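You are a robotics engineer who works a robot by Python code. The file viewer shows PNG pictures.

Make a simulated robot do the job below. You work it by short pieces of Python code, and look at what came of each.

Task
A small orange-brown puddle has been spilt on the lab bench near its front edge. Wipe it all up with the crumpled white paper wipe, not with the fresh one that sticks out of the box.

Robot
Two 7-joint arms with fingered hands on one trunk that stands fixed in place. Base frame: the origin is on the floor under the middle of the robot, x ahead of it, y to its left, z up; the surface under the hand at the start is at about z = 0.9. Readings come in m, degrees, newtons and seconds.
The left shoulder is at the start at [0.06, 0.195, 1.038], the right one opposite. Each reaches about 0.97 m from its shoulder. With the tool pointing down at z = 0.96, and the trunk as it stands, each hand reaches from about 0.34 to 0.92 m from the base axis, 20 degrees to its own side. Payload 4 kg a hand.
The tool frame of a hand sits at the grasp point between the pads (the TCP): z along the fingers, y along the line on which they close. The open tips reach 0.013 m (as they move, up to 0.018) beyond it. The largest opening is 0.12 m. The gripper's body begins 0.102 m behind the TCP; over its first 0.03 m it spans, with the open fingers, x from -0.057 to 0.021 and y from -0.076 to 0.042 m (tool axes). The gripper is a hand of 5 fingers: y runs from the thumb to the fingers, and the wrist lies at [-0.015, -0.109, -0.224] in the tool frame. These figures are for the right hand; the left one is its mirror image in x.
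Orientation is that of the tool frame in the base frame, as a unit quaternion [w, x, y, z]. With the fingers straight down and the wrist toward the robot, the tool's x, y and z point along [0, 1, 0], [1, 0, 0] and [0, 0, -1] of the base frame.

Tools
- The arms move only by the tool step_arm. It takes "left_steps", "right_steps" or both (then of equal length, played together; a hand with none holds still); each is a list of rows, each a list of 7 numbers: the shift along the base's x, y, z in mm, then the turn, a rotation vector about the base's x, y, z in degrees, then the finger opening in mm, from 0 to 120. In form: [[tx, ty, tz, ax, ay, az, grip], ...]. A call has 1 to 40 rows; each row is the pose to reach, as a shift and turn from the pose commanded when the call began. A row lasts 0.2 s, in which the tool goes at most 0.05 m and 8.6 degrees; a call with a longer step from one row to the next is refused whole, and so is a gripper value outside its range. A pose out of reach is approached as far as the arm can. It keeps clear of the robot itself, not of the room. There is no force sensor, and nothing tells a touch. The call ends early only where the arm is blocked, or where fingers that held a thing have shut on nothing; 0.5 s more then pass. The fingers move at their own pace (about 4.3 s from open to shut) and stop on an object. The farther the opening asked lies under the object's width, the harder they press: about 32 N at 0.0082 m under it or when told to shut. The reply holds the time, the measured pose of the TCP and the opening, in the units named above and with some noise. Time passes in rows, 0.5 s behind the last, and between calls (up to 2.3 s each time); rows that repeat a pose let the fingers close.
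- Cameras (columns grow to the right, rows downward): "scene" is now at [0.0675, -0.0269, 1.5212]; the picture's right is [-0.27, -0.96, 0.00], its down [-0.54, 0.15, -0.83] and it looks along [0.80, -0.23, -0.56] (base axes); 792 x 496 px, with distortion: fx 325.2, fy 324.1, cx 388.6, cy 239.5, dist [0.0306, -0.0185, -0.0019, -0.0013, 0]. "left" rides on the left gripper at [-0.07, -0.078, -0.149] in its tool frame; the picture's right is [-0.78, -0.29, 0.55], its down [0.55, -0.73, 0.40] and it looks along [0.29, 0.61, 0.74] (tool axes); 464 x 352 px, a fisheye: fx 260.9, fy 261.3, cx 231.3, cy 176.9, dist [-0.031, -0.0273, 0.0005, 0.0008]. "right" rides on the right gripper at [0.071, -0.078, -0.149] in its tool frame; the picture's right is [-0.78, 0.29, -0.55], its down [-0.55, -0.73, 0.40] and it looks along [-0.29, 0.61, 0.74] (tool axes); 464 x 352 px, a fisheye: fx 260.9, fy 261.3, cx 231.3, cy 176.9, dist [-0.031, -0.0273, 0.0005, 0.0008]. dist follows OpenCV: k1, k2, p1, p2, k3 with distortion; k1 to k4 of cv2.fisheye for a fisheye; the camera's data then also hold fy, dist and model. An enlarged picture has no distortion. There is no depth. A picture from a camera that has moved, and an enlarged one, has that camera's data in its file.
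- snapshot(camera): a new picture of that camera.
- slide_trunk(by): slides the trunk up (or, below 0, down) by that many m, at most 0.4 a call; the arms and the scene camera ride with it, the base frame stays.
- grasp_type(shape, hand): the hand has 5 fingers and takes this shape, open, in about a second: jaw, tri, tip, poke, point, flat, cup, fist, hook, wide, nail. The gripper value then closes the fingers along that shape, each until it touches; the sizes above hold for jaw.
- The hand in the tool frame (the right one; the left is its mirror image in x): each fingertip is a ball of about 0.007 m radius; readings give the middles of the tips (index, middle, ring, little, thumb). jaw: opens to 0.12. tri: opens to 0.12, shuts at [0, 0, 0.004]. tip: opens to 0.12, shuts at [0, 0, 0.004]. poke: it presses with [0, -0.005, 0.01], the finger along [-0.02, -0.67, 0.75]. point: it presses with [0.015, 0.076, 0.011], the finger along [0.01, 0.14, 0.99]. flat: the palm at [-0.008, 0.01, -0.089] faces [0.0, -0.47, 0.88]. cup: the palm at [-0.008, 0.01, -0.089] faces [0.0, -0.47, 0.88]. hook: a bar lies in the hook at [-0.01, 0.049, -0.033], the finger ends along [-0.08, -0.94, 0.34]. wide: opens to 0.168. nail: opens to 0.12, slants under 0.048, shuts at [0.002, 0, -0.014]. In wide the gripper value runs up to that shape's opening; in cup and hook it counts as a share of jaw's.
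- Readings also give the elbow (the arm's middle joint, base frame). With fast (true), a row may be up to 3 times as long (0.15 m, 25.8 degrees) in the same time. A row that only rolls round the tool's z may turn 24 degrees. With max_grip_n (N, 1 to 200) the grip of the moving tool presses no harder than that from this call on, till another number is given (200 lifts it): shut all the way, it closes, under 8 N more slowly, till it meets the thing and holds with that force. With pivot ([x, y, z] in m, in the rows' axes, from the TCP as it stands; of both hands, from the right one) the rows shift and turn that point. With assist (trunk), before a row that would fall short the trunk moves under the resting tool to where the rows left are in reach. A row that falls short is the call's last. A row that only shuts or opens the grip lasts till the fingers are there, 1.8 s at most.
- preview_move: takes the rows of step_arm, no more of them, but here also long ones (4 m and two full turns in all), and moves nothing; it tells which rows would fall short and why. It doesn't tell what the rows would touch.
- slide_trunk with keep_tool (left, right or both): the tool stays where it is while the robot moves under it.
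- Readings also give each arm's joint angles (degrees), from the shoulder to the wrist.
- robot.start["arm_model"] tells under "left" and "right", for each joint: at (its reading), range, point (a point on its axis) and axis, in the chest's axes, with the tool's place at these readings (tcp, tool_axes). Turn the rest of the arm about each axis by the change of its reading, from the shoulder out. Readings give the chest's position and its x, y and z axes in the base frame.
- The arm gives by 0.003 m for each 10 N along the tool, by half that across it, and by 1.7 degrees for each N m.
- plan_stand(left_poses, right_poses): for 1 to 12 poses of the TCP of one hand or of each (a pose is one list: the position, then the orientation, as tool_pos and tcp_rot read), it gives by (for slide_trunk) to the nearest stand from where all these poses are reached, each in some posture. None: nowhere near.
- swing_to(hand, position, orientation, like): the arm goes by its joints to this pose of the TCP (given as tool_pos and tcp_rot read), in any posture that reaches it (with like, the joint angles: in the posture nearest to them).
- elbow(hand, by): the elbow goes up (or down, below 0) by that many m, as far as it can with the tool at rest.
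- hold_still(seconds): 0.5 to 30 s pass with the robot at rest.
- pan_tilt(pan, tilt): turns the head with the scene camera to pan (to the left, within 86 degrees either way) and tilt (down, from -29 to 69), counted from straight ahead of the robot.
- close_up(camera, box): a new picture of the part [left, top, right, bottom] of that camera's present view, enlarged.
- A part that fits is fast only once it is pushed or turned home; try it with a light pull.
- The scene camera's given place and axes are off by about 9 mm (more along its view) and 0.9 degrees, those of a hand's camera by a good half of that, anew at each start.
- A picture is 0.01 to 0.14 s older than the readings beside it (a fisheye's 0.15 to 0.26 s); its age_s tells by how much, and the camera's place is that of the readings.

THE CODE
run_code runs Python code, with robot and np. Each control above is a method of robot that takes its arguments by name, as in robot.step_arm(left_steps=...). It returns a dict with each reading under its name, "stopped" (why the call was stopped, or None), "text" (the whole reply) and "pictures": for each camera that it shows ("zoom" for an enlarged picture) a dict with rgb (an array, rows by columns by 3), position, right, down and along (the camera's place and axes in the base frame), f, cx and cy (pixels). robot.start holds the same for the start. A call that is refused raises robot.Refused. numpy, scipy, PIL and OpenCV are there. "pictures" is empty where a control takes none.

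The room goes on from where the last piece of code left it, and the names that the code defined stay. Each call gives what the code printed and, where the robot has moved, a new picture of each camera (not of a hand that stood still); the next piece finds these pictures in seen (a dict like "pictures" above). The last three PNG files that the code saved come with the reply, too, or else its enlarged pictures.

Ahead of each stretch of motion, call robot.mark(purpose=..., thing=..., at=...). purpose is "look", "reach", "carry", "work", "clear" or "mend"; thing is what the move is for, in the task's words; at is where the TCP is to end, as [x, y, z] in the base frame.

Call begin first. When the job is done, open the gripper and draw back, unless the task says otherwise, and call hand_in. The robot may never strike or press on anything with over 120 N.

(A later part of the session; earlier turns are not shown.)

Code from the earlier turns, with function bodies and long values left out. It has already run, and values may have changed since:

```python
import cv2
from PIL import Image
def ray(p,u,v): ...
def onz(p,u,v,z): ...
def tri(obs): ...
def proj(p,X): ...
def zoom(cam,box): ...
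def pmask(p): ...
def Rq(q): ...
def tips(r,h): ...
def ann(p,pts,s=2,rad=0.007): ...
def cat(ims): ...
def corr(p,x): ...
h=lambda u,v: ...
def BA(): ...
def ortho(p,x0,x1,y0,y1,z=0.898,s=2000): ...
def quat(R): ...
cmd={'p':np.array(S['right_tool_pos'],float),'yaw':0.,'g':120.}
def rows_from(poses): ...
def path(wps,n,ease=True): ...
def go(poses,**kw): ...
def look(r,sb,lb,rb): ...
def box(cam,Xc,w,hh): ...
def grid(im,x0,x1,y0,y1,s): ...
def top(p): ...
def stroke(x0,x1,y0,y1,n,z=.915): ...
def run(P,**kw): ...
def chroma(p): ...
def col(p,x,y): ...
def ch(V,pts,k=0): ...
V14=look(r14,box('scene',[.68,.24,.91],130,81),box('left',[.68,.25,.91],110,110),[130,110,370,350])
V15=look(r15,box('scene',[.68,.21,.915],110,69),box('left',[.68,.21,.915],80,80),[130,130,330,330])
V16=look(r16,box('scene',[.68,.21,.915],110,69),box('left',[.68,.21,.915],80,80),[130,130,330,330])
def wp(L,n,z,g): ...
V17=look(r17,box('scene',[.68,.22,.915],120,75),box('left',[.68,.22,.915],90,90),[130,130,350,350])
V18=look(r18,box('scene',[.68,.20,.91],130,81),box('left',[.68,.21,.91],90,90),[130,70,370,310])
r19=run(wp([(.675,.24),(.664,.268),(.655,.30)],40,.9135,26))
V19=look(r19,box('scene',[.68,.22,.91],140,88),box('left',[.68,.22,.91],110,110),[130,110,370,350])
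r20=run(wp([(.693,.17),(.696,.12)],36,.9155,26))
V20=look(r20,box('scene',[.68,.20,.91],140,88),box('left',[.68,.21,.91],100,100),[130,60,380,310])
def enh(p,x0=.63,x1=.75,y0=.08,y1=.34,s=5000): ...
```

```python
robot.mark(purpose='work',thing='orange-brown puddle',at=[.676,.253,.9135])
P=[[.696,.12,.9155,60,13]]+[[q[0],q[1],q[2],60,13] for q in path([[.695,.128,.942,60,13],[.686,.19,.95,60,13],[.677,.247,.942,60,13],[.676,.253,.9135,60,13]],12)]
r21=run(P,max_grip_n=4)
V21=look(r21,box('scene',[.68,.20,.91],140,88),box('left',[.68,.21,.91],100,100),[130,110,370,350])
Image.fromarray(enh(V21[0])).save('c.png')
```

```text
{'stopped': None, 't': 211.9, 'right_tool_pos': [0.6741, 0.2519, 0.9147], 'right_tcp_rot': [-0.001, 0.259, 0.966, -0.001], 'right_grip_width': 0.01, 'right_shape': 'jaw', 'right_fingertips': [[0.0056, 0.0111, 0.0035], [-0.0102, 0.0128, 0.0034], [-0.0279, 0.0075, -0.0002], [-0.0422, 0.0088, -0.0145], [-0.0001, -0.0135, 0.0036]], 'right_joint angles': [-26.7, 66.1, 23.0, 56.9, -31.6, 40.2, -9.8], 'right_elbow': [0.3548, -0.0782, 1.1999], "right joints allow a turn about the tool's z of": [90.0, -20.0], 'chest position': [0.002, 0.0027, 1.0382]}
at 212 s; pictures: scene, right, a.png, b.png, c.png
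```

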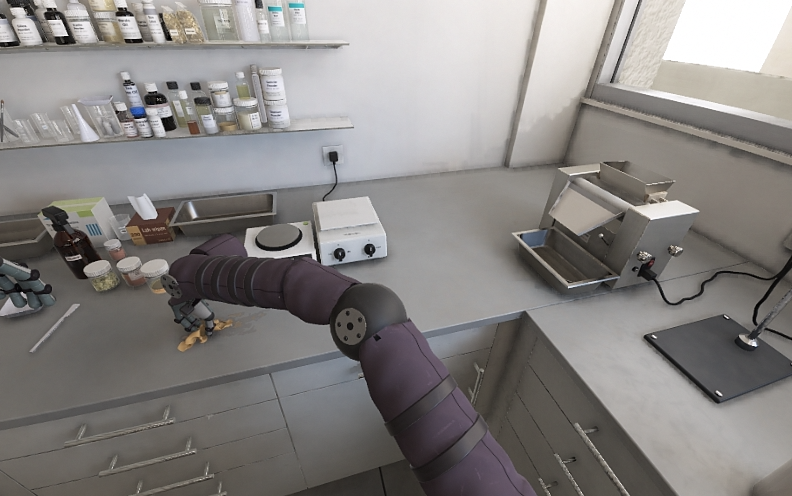

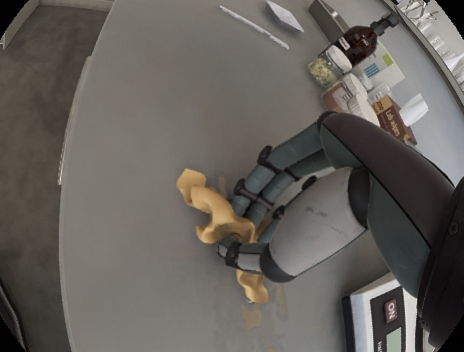

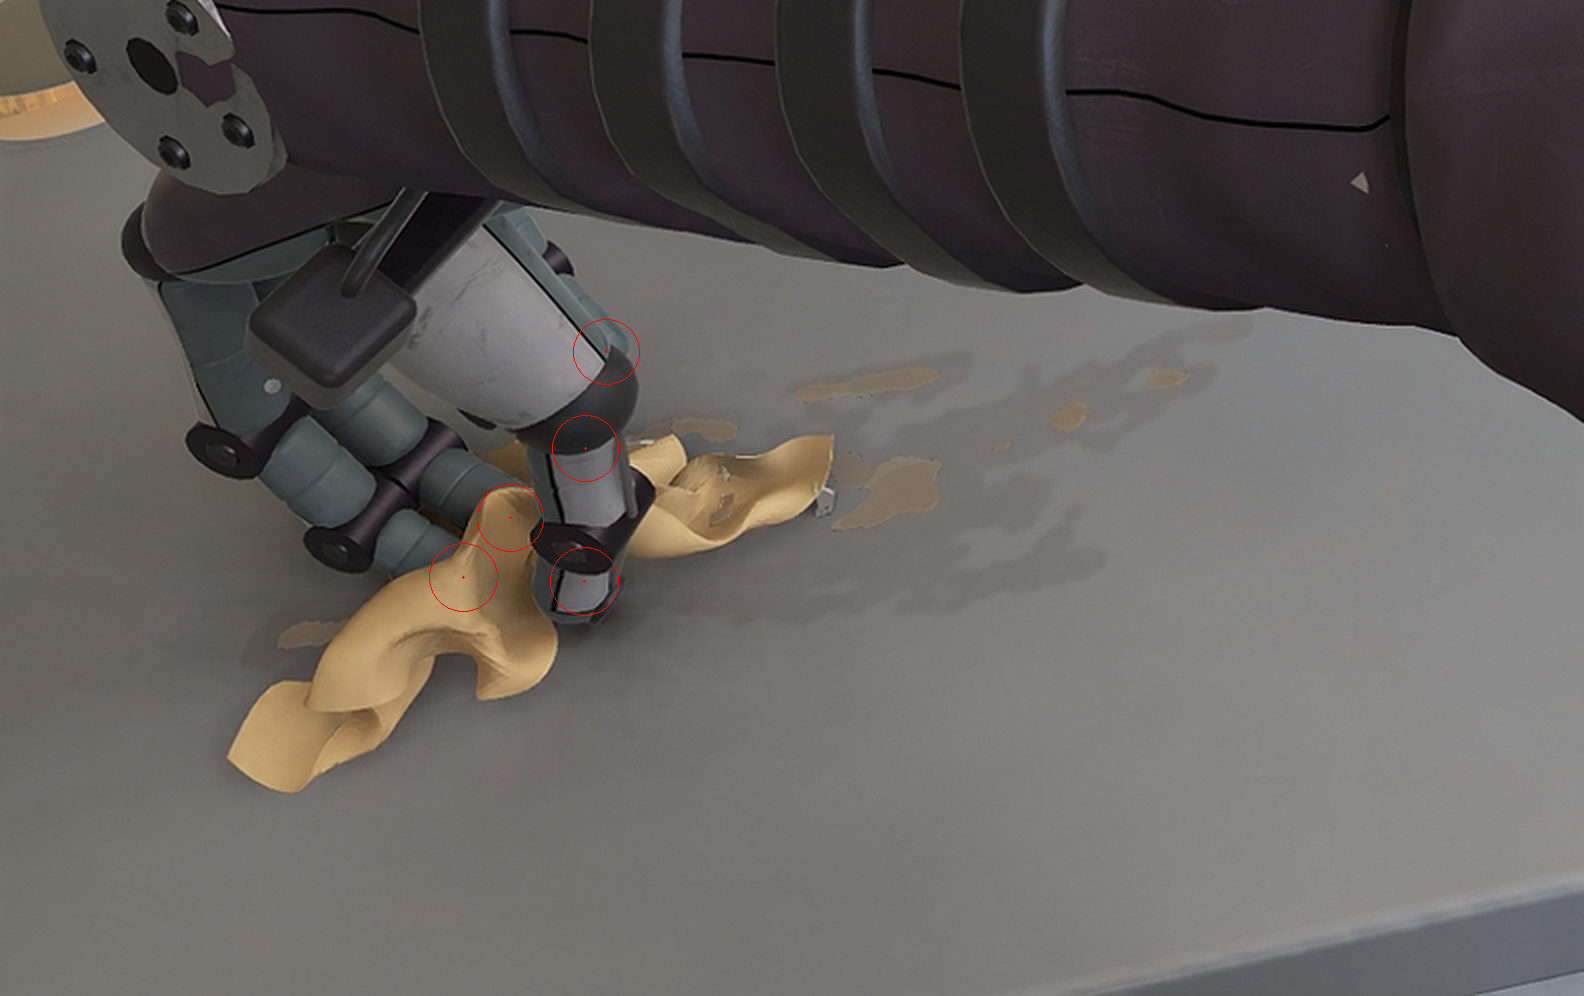

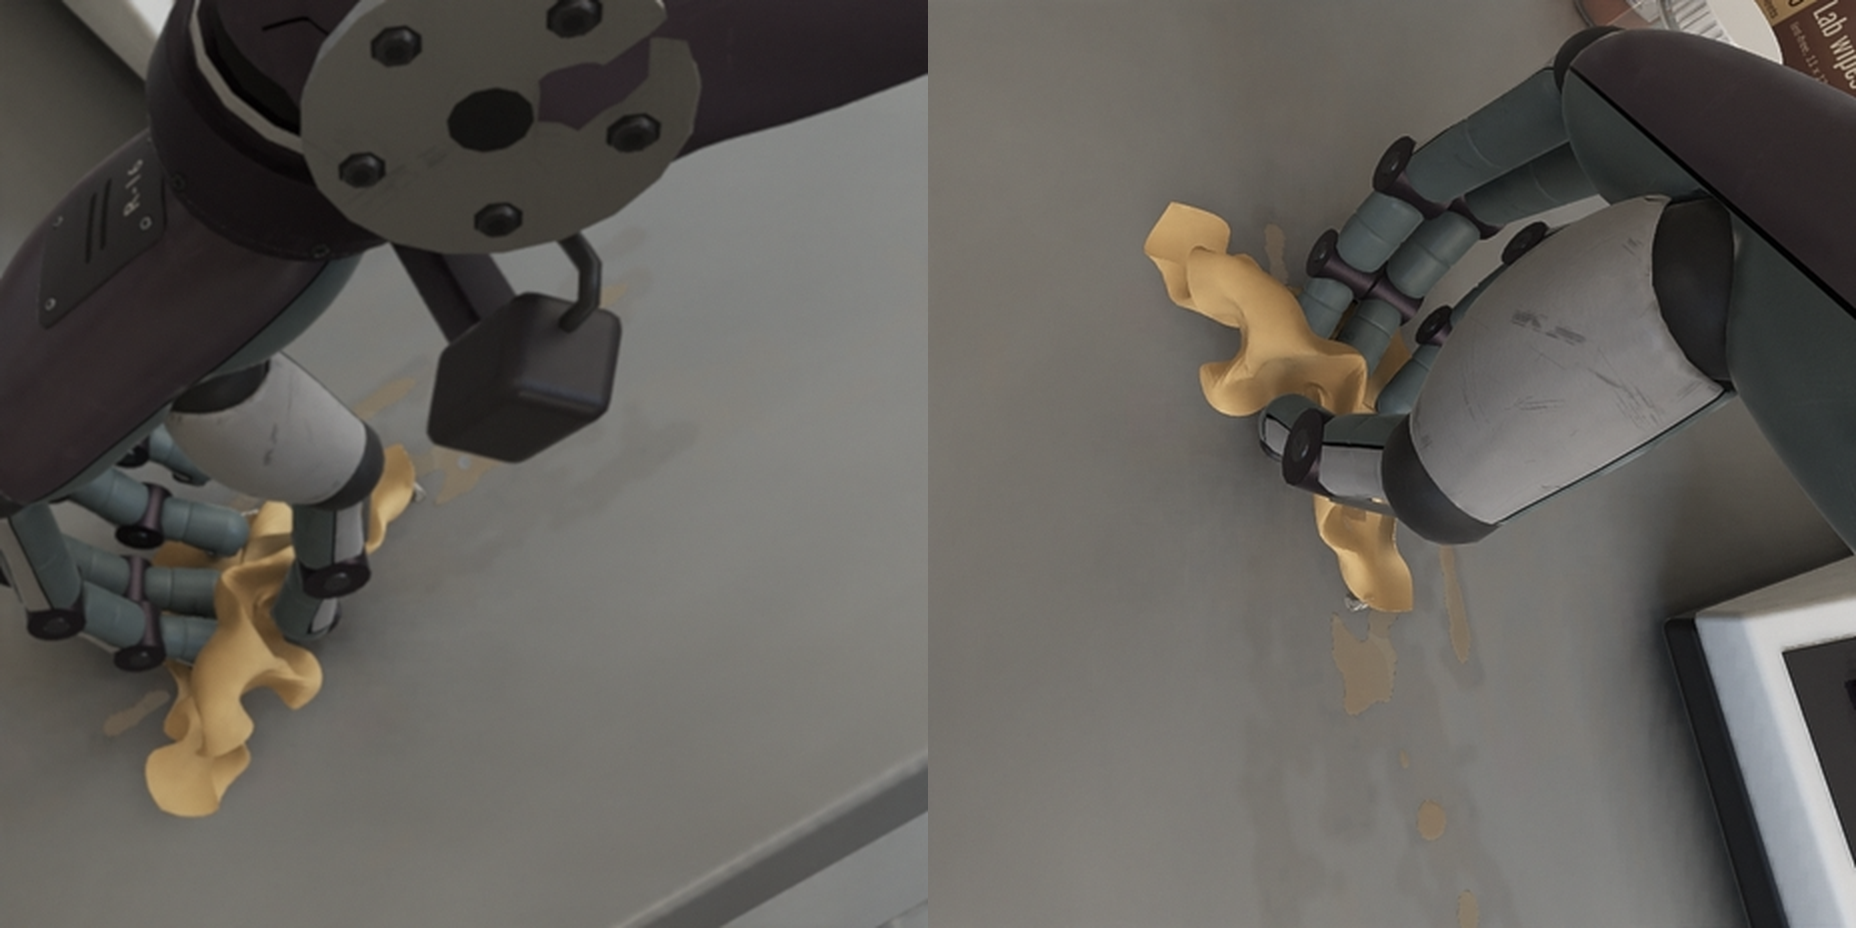

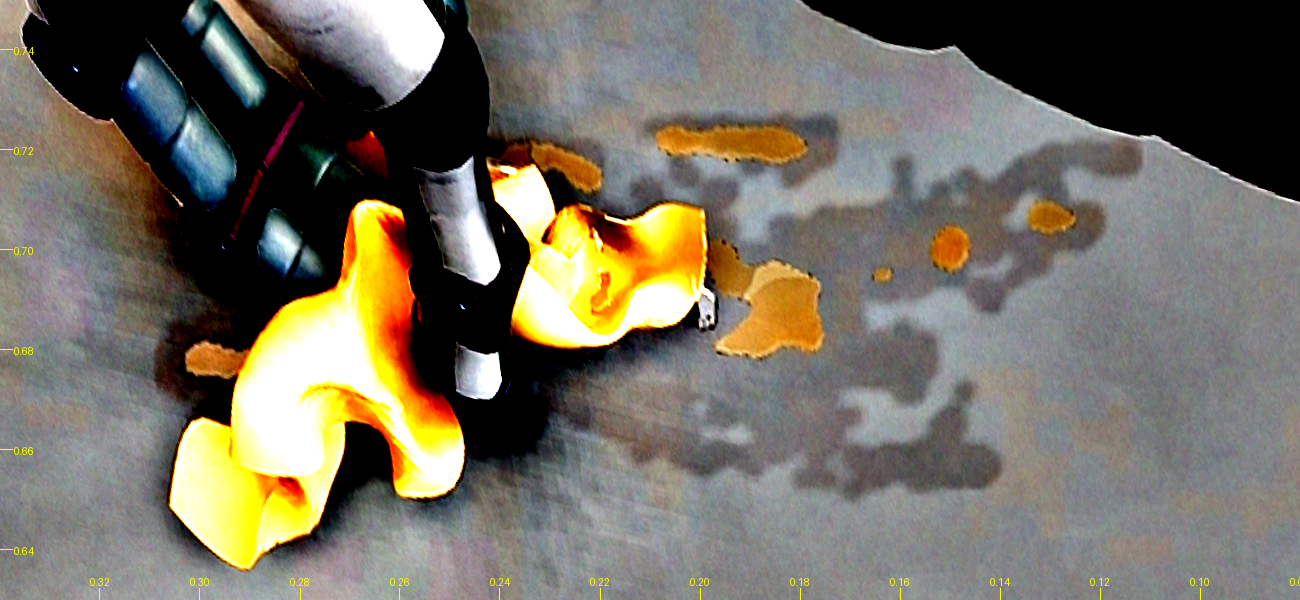

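```python
def hop(x,y,z=.9135,n=7,hz=.938):
    x0,y0=cmd['p'][:2]
    return [[q[0],q[1],q[2],60,13] for q in path([[x0+.08*(x-x0),y0+.08*(y-y0),hz-.004,60,13],[(x+x0)/2,(y+y0)/2,hz,60,13],[x0+.92*(x-x0),y0+.92*(y-y0),hz-.004,60,13],[x,y,z,60,13]],n)]
robot.mark(purpose='work',thing='orange-brown puddle',at=[.68,.178,.9135])
robot.hold_still(seconds=12)
r22=run(hop(.68,.178))
V22=look(r22,box('scene',[.68,.20,.91],140,88),box('left',[.68,.21,.91],100,100),[130,60,380,310])
Image.fromarray(np.vstack([enh(V22[0]),enh(V22[1])])).save('c.png')
```

```text
{'stopped': None, 't': 225.9, 'right_tool_pos': [0.6789, 0.177, 0.914], 'right_tcp_rot': [0.0, 0.259, 0.966, -0.001], 'right_grip_width': 0.0111, 'right_shape': 'jaw', 'right_fingertips': [[0.0061, 0.0129, 0.0056], [-0.0104, 0.0125, 0.0055], [-0.0286, 0.0139, 0.0001], [-0.0419, 0.0155, -0.0149], [0.0003, -0.0145, 0.0037]], 'right_joint angles': [-18.5, 57.7, 24.3, 69.8, -31.0, 36.2, -12.9], 'right_elbow': [0.358, -0.145, 1.2285], "right joints allow a turn about the tool's z of": [110.0, -40.0], 'chest position': [0.002, 0.0024, 1.0384]}
at 226 s; pictures: scene, right, a.png, b.png, c.png
```

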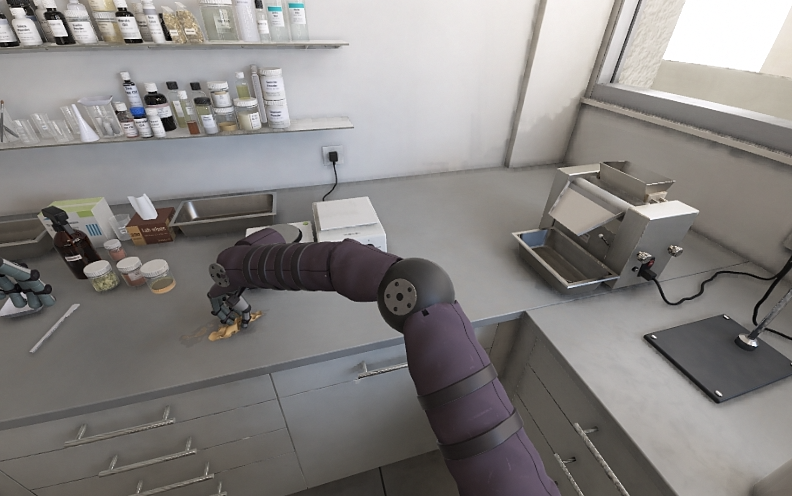

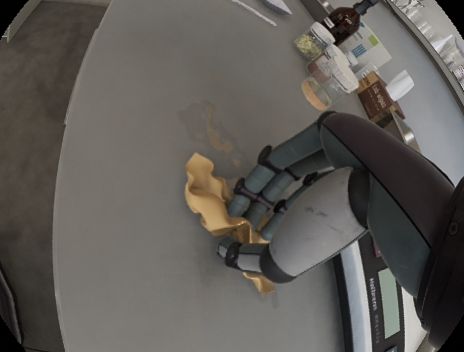

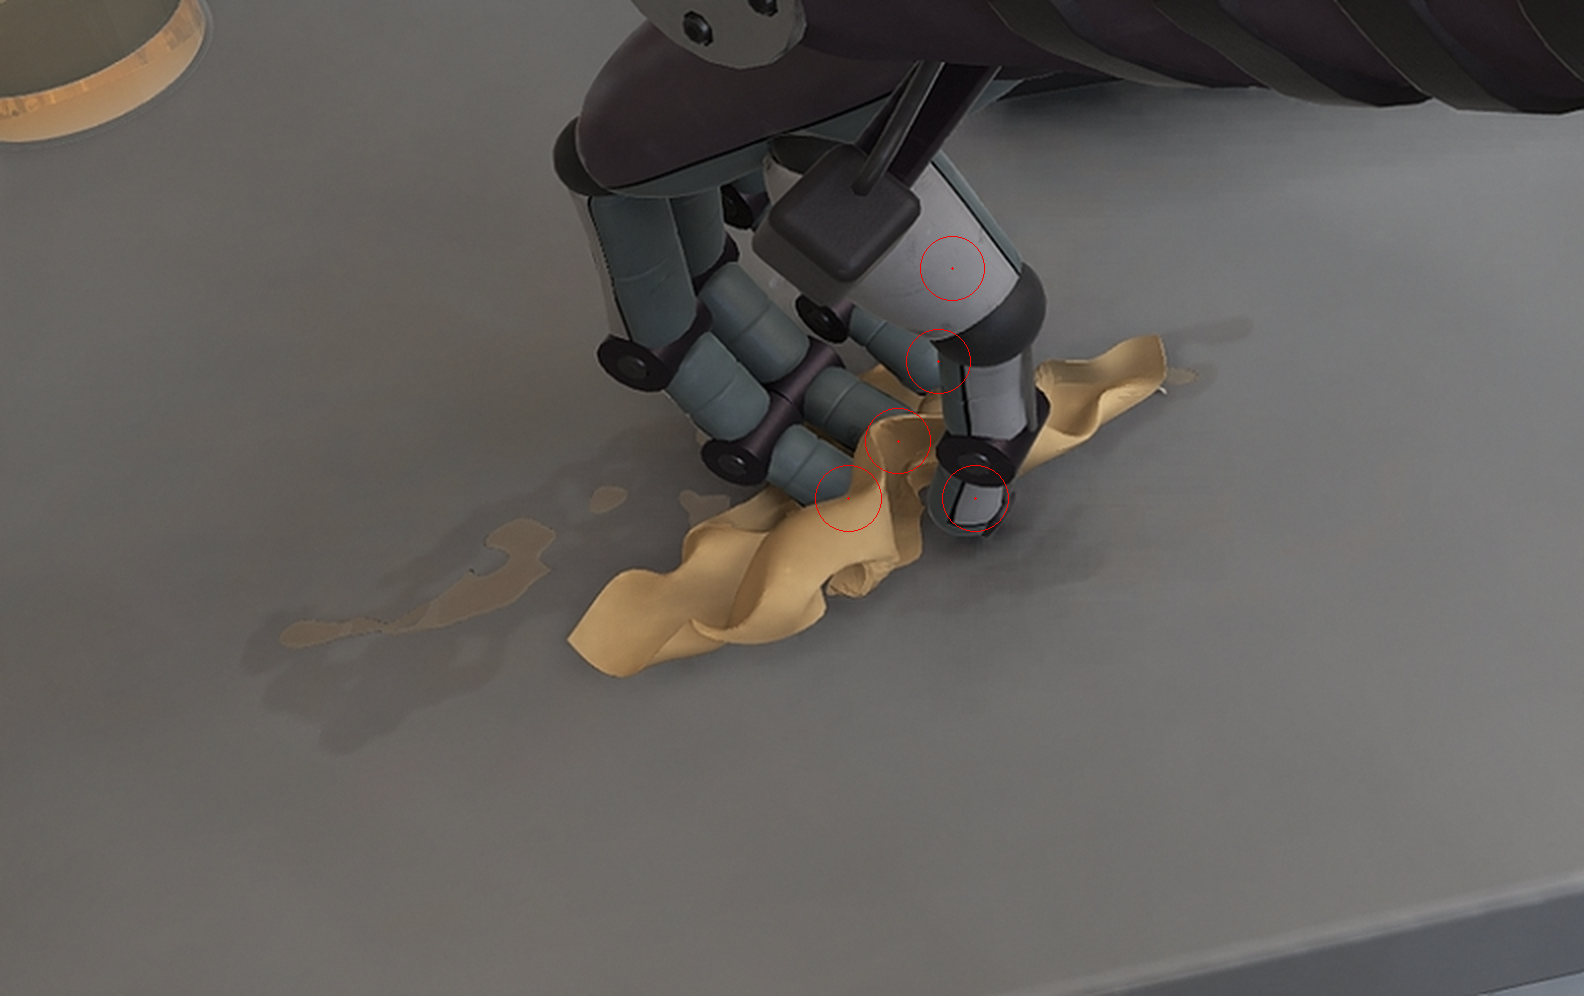

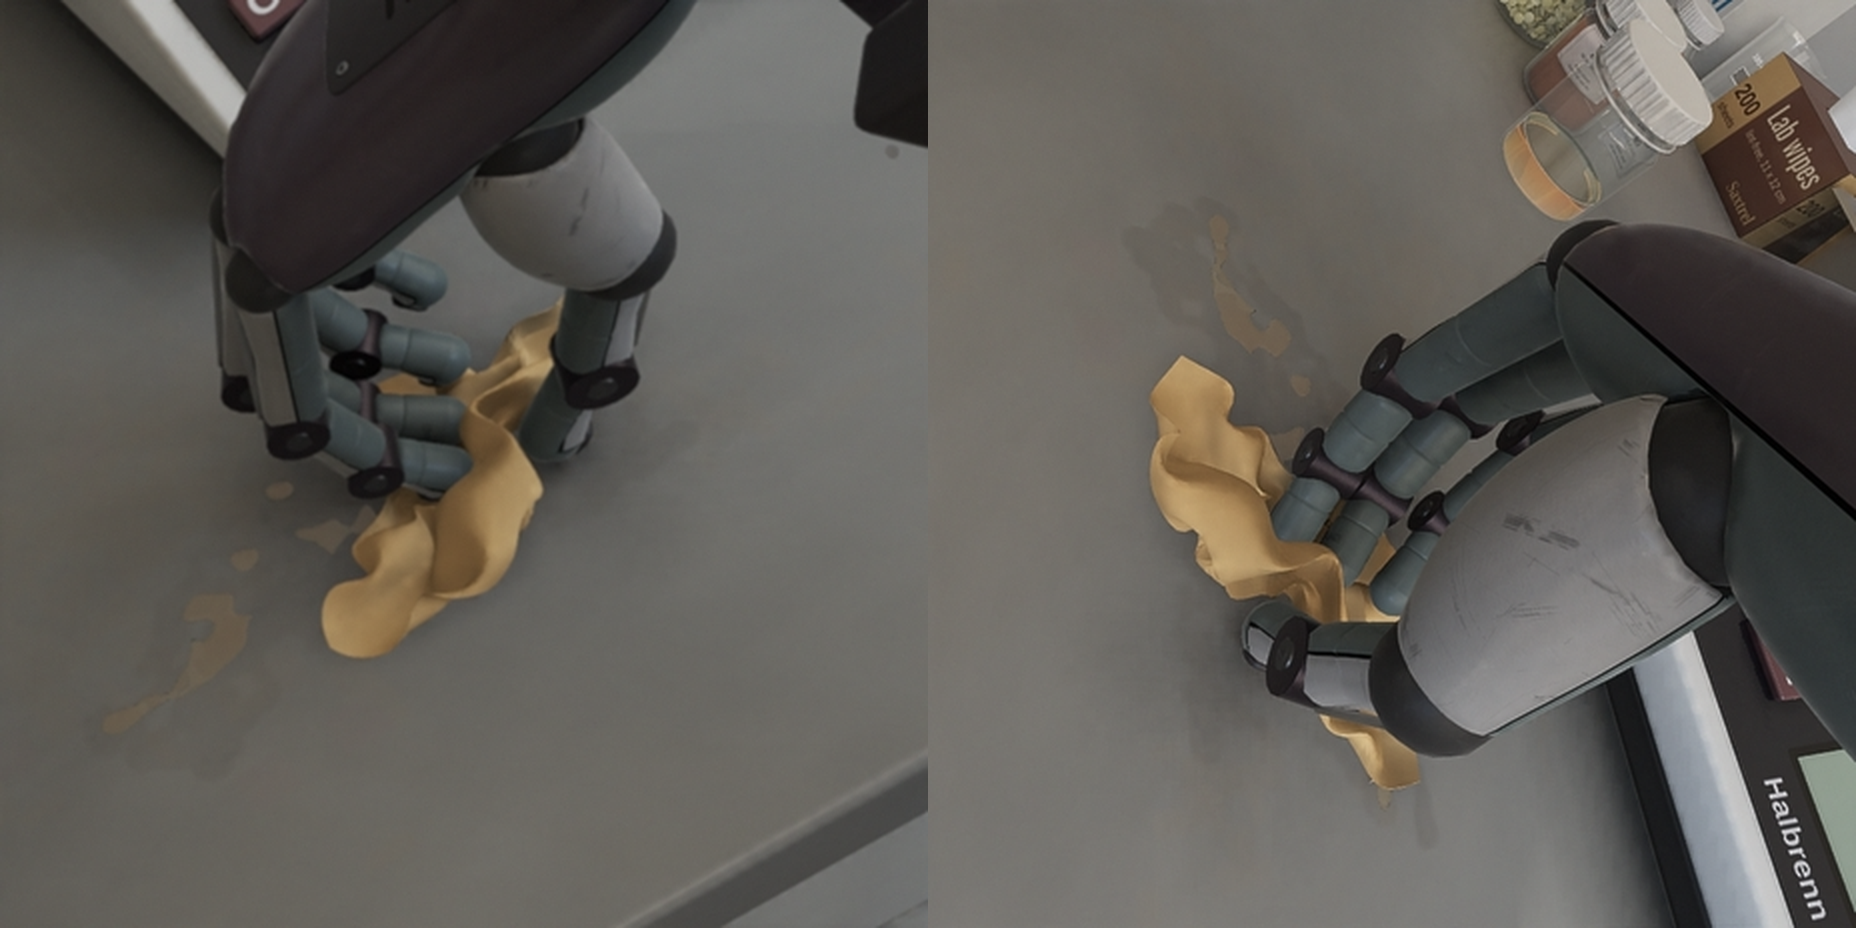

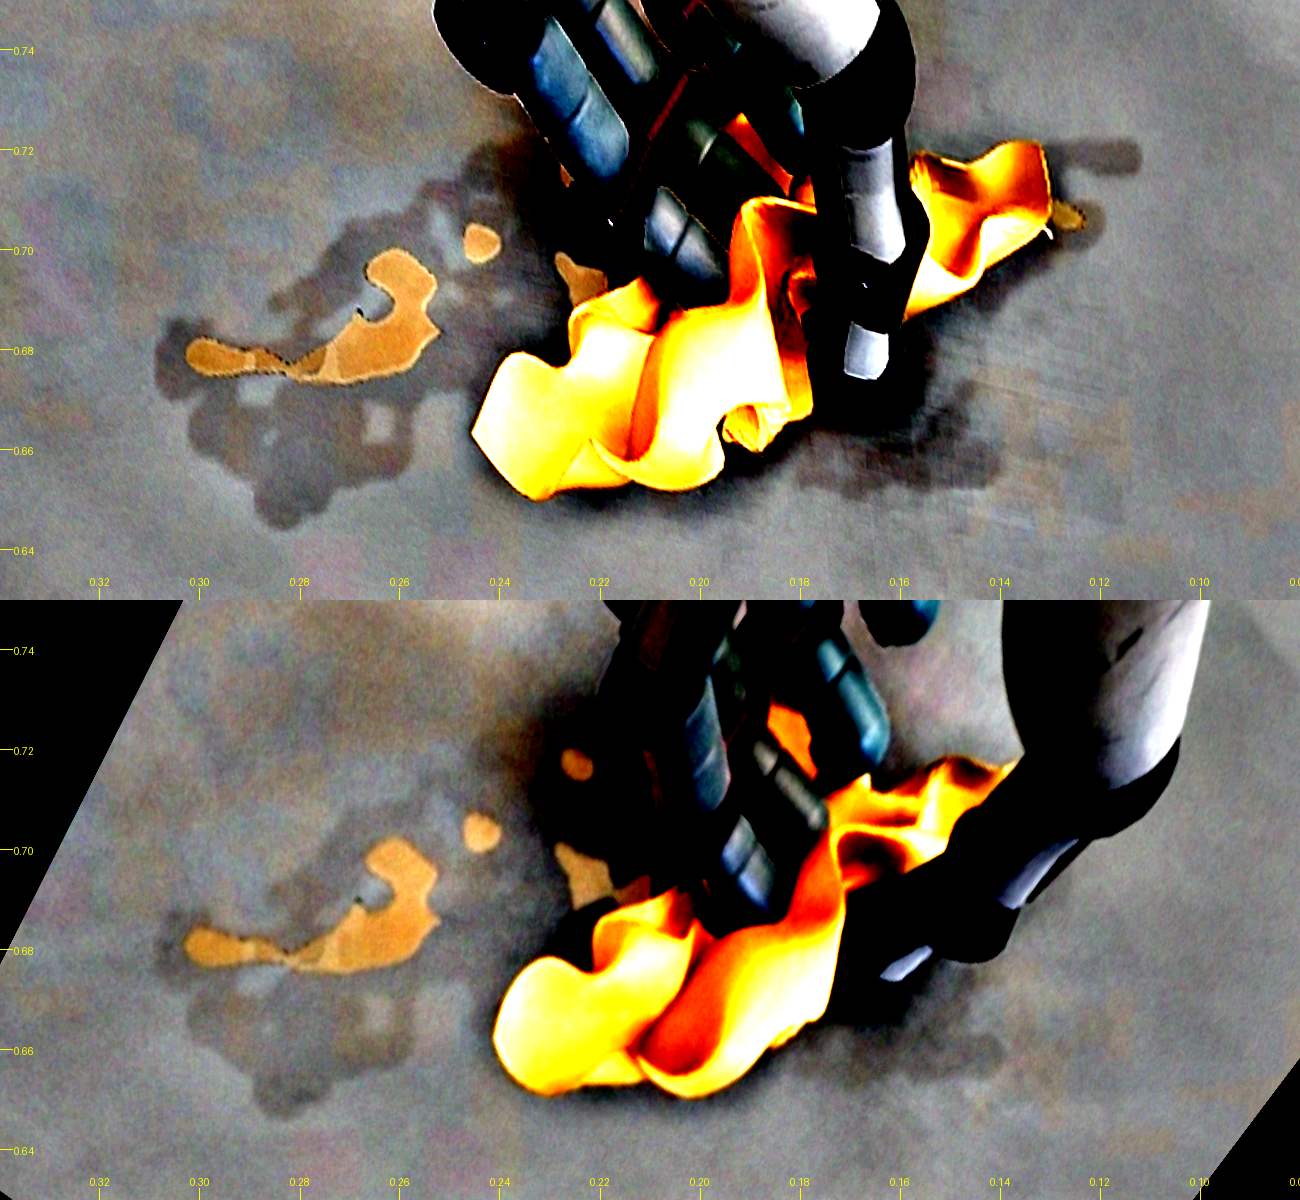

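```python
robot.mark(purpose='work',thing='orange-brown puddle',at=[.668,.278,.916])
r=run(wp([(.686,.15),(.684,.165),(.699,.19)],40,.916,13))
r=run(wp([(.70,.21),(.696,.235)],40,.916,13))
r=run(wp([(.68,.215),(.669,.195),(.67,.21)],40,.916,13))
r=run(wp([(.674,.225),(.676,.245)],40,.916,13))
r23=run(wp([(.676,.262),(.668,.278)],40,.916,13))
V23=look(r23,box('scene',[.68,.21,.91],140,88),box('left',[.68,.23,.91],100,100),[130,110,370,350])
Image.fromarray(np.vstack([enh(V23[0]),enh(V23[2])])).save('c.png')
```

```text
{'stopped': None, 't': 234.4, 'right_tool_pos': [0.6974, 0.1893, 0.9172], 'right_tcp_rot': [-0.001, 0.259, 0.966, -0.001], 'right_grip_width': 0.0123, 'right_shape': 'jaw', 'right_fingertips': [[0.0061, 0.0129, 0.0056], [-0.0113, 0.0141, 0.0058], [-0.0277, 0.0159, -0.0001], [-0.0415, 0.0157, -0.0154], [0.0003, -0.0145, 0.0037]], 'right_joint angles': [-19.3, 62.2, 25.8, 61.3, -31.5, 40.4, -14.7], 'right_elbow': [0.3645, -0.1251, 1.2095], "right joints allow a turn about the tool's z of": [100.0, -30.0], 'chest position': [0.0021, 0.0025, 1.0384]}
{'stopped': None, 't': 242.8, 'right_tool_pos': [0.6947, 0.2331, 0.9163], 'right_tcp_rot': [-0.001, 0.259, 0.966, -0.001], 'right_grip_width': 0.0123, 'right_shape': 'jaw', 'right_fingertips': [[0.0061, 0.0129, 0.0056], [-0.0113, 0.0141, 0.0058], [-0.0277, 0.0159, -0.0001], [-0.0415, 0.0157, -0.0154], [0.0003, -0.0145, 0.0037]], 'right_joint angles': [-24.0, 67.4, 25.9, 53.4, -32.9, 43.0, -12.6], 'right_elbow': [0.3634, -0.0894, 1.1874], "right joints allow a turn about the tool's z of": [90.0, -20.0], 'chest position': [0.0021, 0.0027, 1.0384]}
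{'stopped': None, 't': 251.2, 'right_tool_pos': [0.6677, 0.2088, 0.9181], 'right_tcp_rot': [-0.001, 0.259, 0.966, -0.001], 'right_grip_width': 0.0123, 'right_shape': 'jaw', 'right_fingertips': [[0.0057, 0.0144, 0.0049], [-0.0113, 0.0141, 0.0058], [-0.0277, 0.0159, -0.0001], [-0.0415, 0.0157, -0.0154], [0.0003, -0.0145, 0.0037]], 'right_joint angles': [-22.4, 59.1, 22.7, 68.2, -30.9, 36.0, -10.3], 'right_elbow': [0.3511, -0.12, 1.2239], "right joints allow a turn about the tool's z of": [100.0, -40.0], 'chest position': [0.002, 0.0026, 1.0384]}
{'stopped': None, 't': 259.6, 'right_tool_pos': [0.6736, 0.2446, 0.9159], 'right_tcp_rot': [-0.001, 0.259, 0.966, -0.001], 'right_grip_width': 0.0123, 'right_shape': 'jaw', 'right_fingertips': [[0.0057, 0.0144, 0.0049], [-0.0113, 0.0141, 0.0058], [-0.0277, 0.0159, -0.0001], [-0.0415, 0.0157, -0.0154], [0.0003, -0.0145, 0.0037]], 'right_joint angles': [-25.7, 64.7, 23.4, 59.2, -32.1, 39.6, -9.5], 'right_elbow': [0.3574, -0.0846, 1.2049], "right joints allow a turn about the tool's z of": [90.0, -30.0], 'chest position': [0.002, 0.0027, 1.0384]}
{'stopped': None, 't': 267.7, 'right_tool_pos': [0.6674, 0.2788, 0.9163], 'right_tcp_rot': [-0.001, 0.259, 0.966, -0.001], 'right_grip_width': 0.0123, 'right_shape': 'jaw', 'right_fingertips': [[0.0057, 0.0144, 0.0049], [-0.0113, 0.0141, 0.0058], [-0.0277, 0.0159, -0.0001], [-0.0415, 0.0157, -0.0154], [0.0003, -0.0145, 0.0037]], 'right_joint angles': [-29.0, 68.3, 23.5, 53.6, -33.0, 41.4, -7.8], 'right_elbow': [0.3525, -0.0612, 1.1885], "right joints allow a turn about the tool's z of": [80.0, -20.0], 'chest position': [0.0019, 0.0028, 1.0384]}
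at 268 s; pictures: scene, right, a.png, b.png, c.png
```

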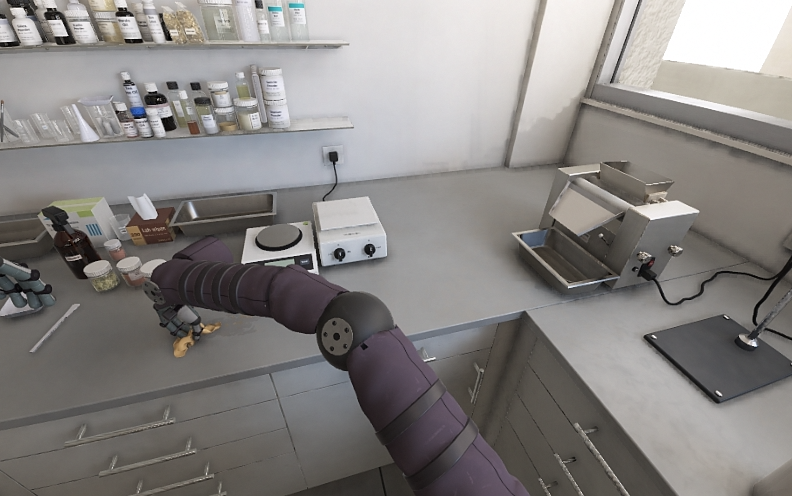

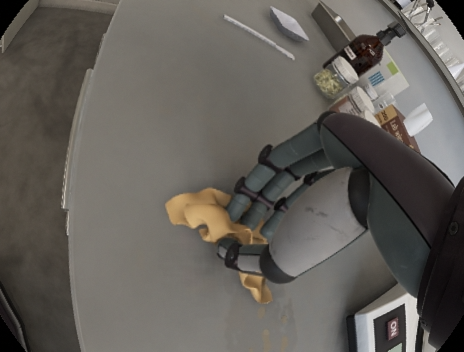

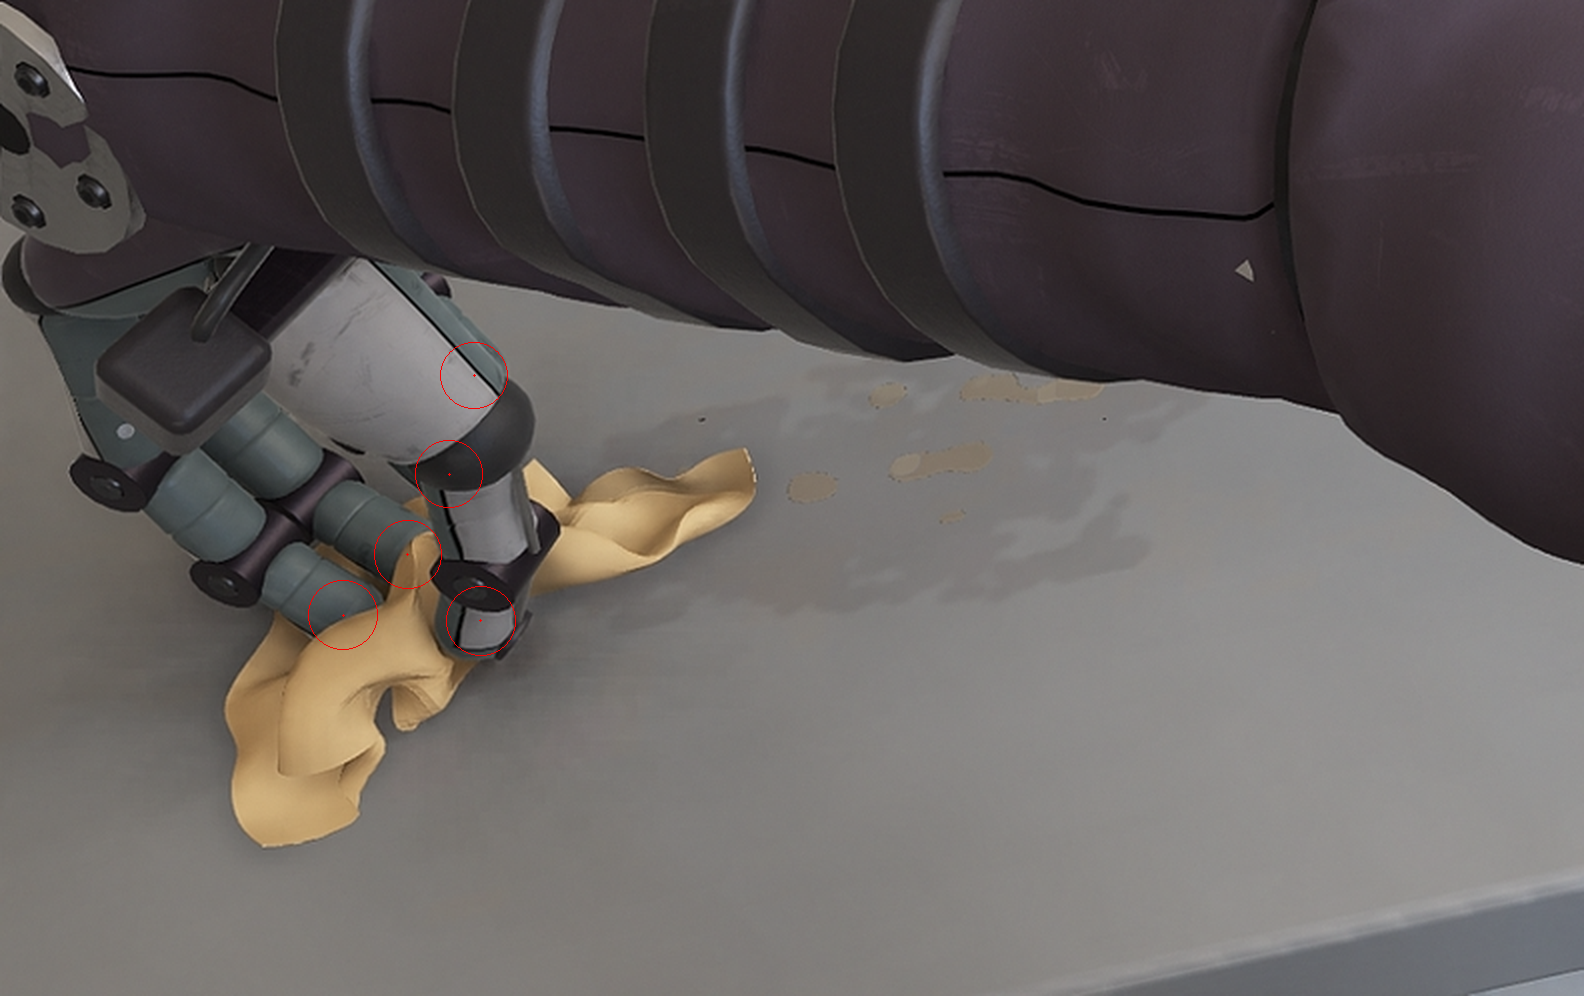

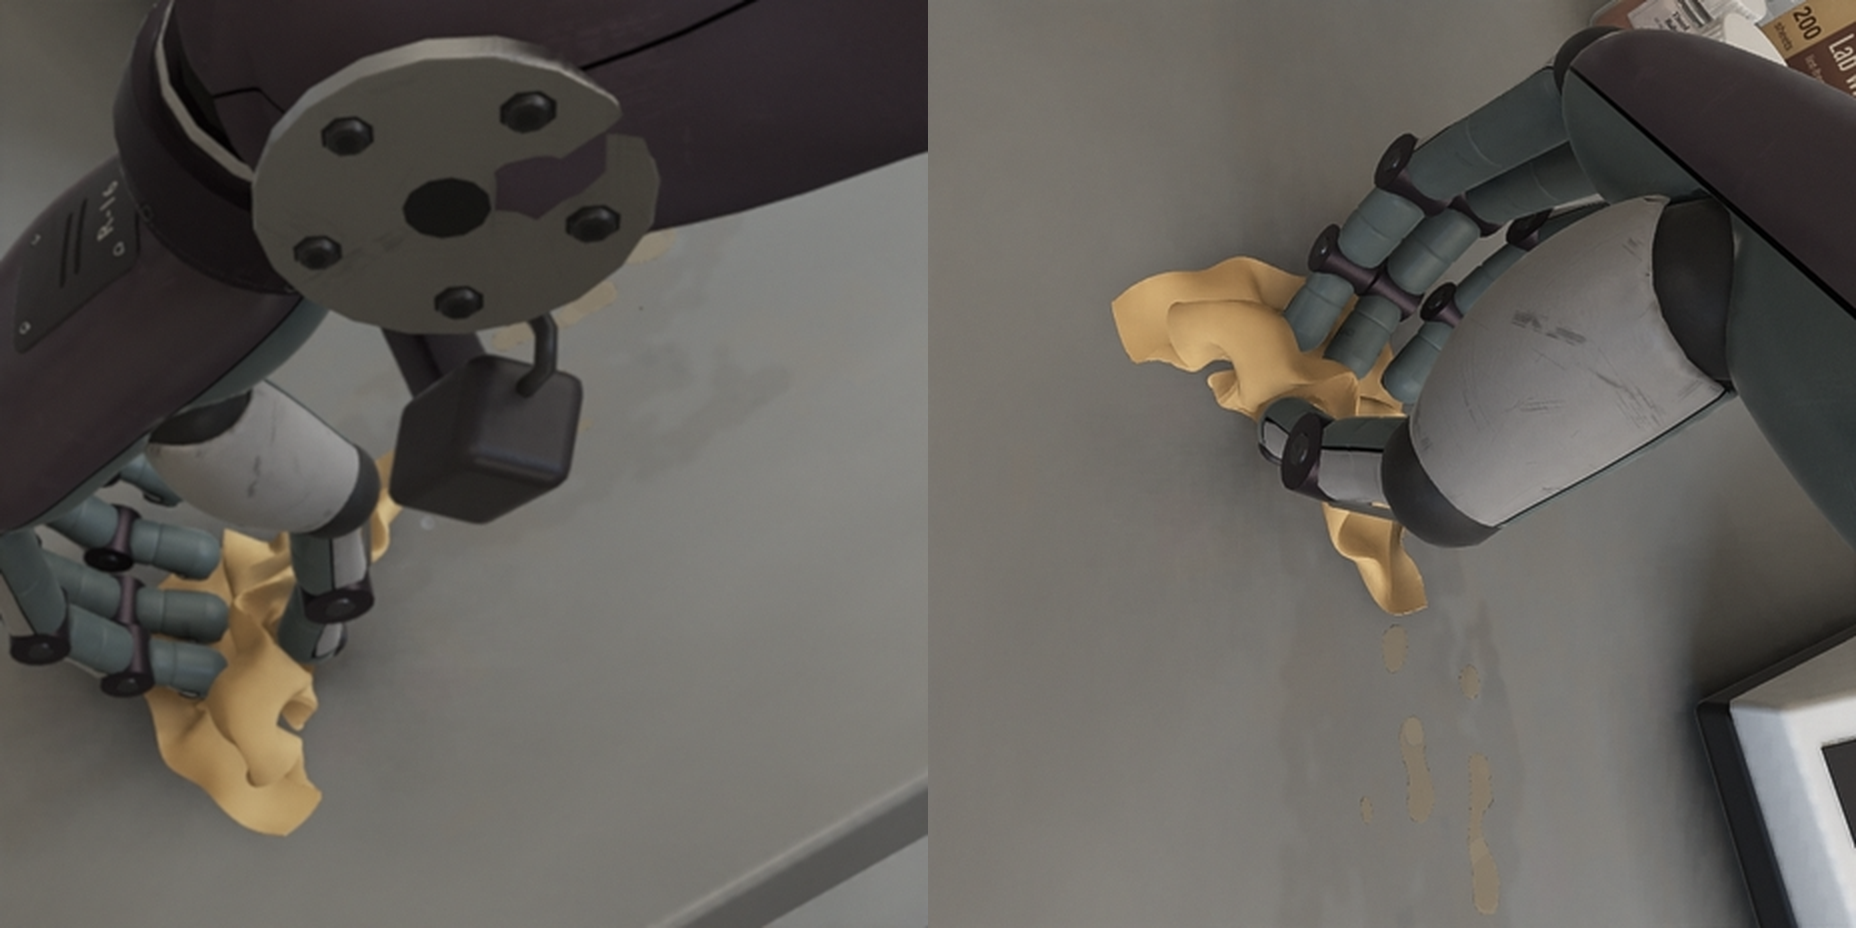

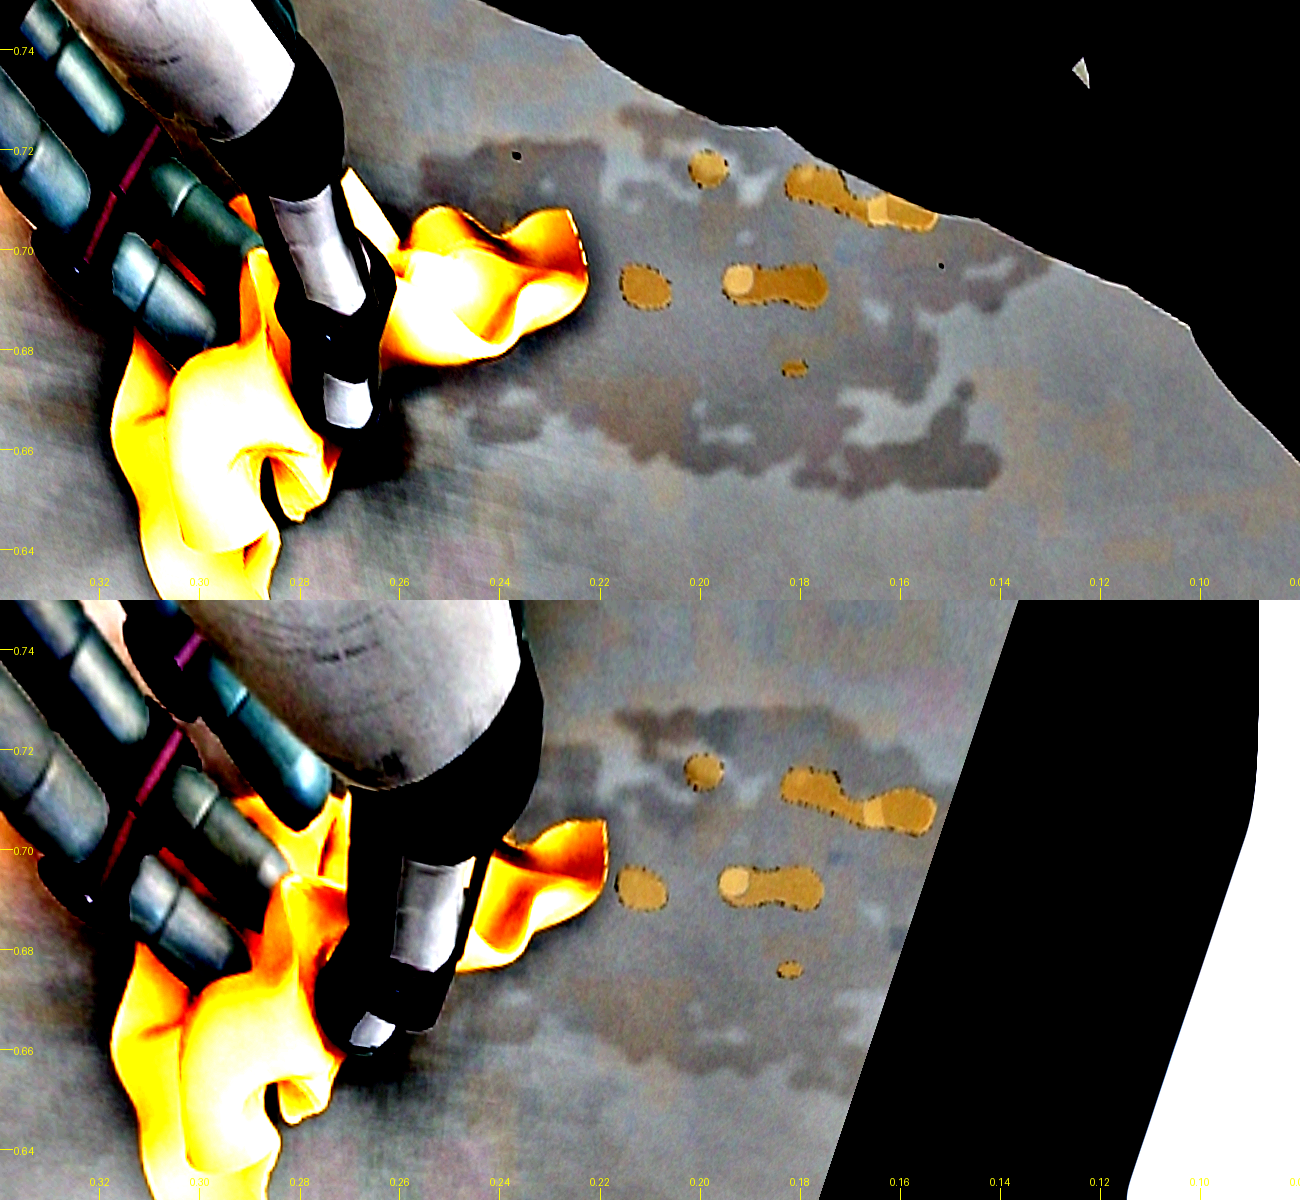

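```python
robot.mark(purpose='work',thing='orange-brown puddle',at=[.676,.20,.9145])
r=run(wp([(.664,.29),(.66,.305)],40,.9155,13))
r=run(wp([(.659,.32)],30,.9155,13))
r24=run(hop(.676,.20,.9145,9,.945))
V24=look(r24,box('scene',[.68,.21,.91],140,88),box('left',[.68,.23,.91],100,100),[130,70,380,320])
Image.fromarray(np.vstack([enh(V24[0]),enh(V24[1])])).save('c.png')
def damp(p,a,b):
    f=lambda x,y:np.array(ortho(p,x-.002,x+.002,y-.005,y+.005,.9,4000)).reshape(-1,3).mean(0)
    return (f(*a)/f(*b)).round(3)
for n,V in (('19',V19),('20',V20),('21',V21),('23',V23),('24',V24)): print(n,damp(V[0],(.657,.15),(.647,.15)))
for n,V in (('18',V18),('20',V20),('22',V22),('24',V24)): print(n,damp(V[0],(.651,.283),(.640,.283)))
```

```text
{'stopped': None, 't': 275.9, 'right_tool_pos': [0.6576, 0.3034, 0.9162], 'right_tcp_rot': [-0.001, 0.259, 0.966, -0.001], 'right_grip_width': 0.0123, 'right_shape': 'jaw', 'right_fingertips': [[0.0057, 0.0144, 0.0049], [-0.0113, 0.0141, 0.0058], [-0.0277, 0.0159, -0.0001], [-0.0415, 0.0157, -0.0154], [0.0003, -0.0145, 0.0037]], 'right_joint angles': [-31.8, 70.8, 23.4, 50.1, -33.7, 42.4, -6.1], 'right_elbow': [0.3457, -0.0423, 1.1804], "right joints allow a turn about the tool's z of": [70.0, -20.0], 'chest position': [0.0007, 0.0009, 1.0389]}
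{'stopped': None, 't': 282.2, 'right_tool_pos': [0.6574, 0.3195, 0.9163], 'right_tcp_rot': [-0.001, 0.259, 0.966, -0.001], 'right_grip_width': 0.0123, 'right_shape': 'jaw', 'right_fingertips': [[0.0057, 0.0144, 0.0049], [-0.0113, 0.0141, 0.0058], [-0.0277, 0.0159, -0.0001], [-0.0415, 0.0157, -0.0154], [0.0003, -0.0145, 0.0037]], 'right_joint angles': [-33.4, 73.7, 24.2, 45.0, -34.4, 44.6, -6.2], 'right_elbow': [0.342, -0.0232, 1.1709], "right joints allow a turn about the tool's z of": [60.0, -10.0], 'chest position': [0.0006, 0.001, 1.0389]}
{'stopped': None, 't': 284.5, 'right_tool_pos': [0.6743, 0.1987, 0.9141], 'right_tcp_rot': [-0.001, 0.259, 0.966, -0.001], 'right_grip_width': 0.0123, 'right_shape': 'jaw', 'right_fingertips': [[0.0057, 0.0144, 0.0049], [-0.0113, 0.0141, 0.0058], [-0.0277, 0.0159, -0.0001], [-0.0415, 0.0157, -0.0154], [0.0003, -0.0145, 0.0037]], 'right_joint angles': [-20.8, 59.5, 23.8, 67.6, -31.4, 36.6, -11.4], 'right_elbow': [0.3549, -0.1262, 1.2201], "right joints allow a turn about the tool's z of": [110.0, -40.0], 'chest position': [0.0007, 0.0005, 1.0392]}
19 [0.928 0.922 0.924]
20 [0.92  0.911 0.909]
21 [0.934 0.927 0.924]
23 [0.928 0.922 0.92 ]
24 [0.916 0.91  0.912]
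18 [0.917 0.915 0.914]
20 [0.904 0.902 0.894]
22 [0.92  0.918 0.918]
24 [0.907 0.903 0.895]
at 285 s; pictures: scene, right, a.png, b.png, c.png
```

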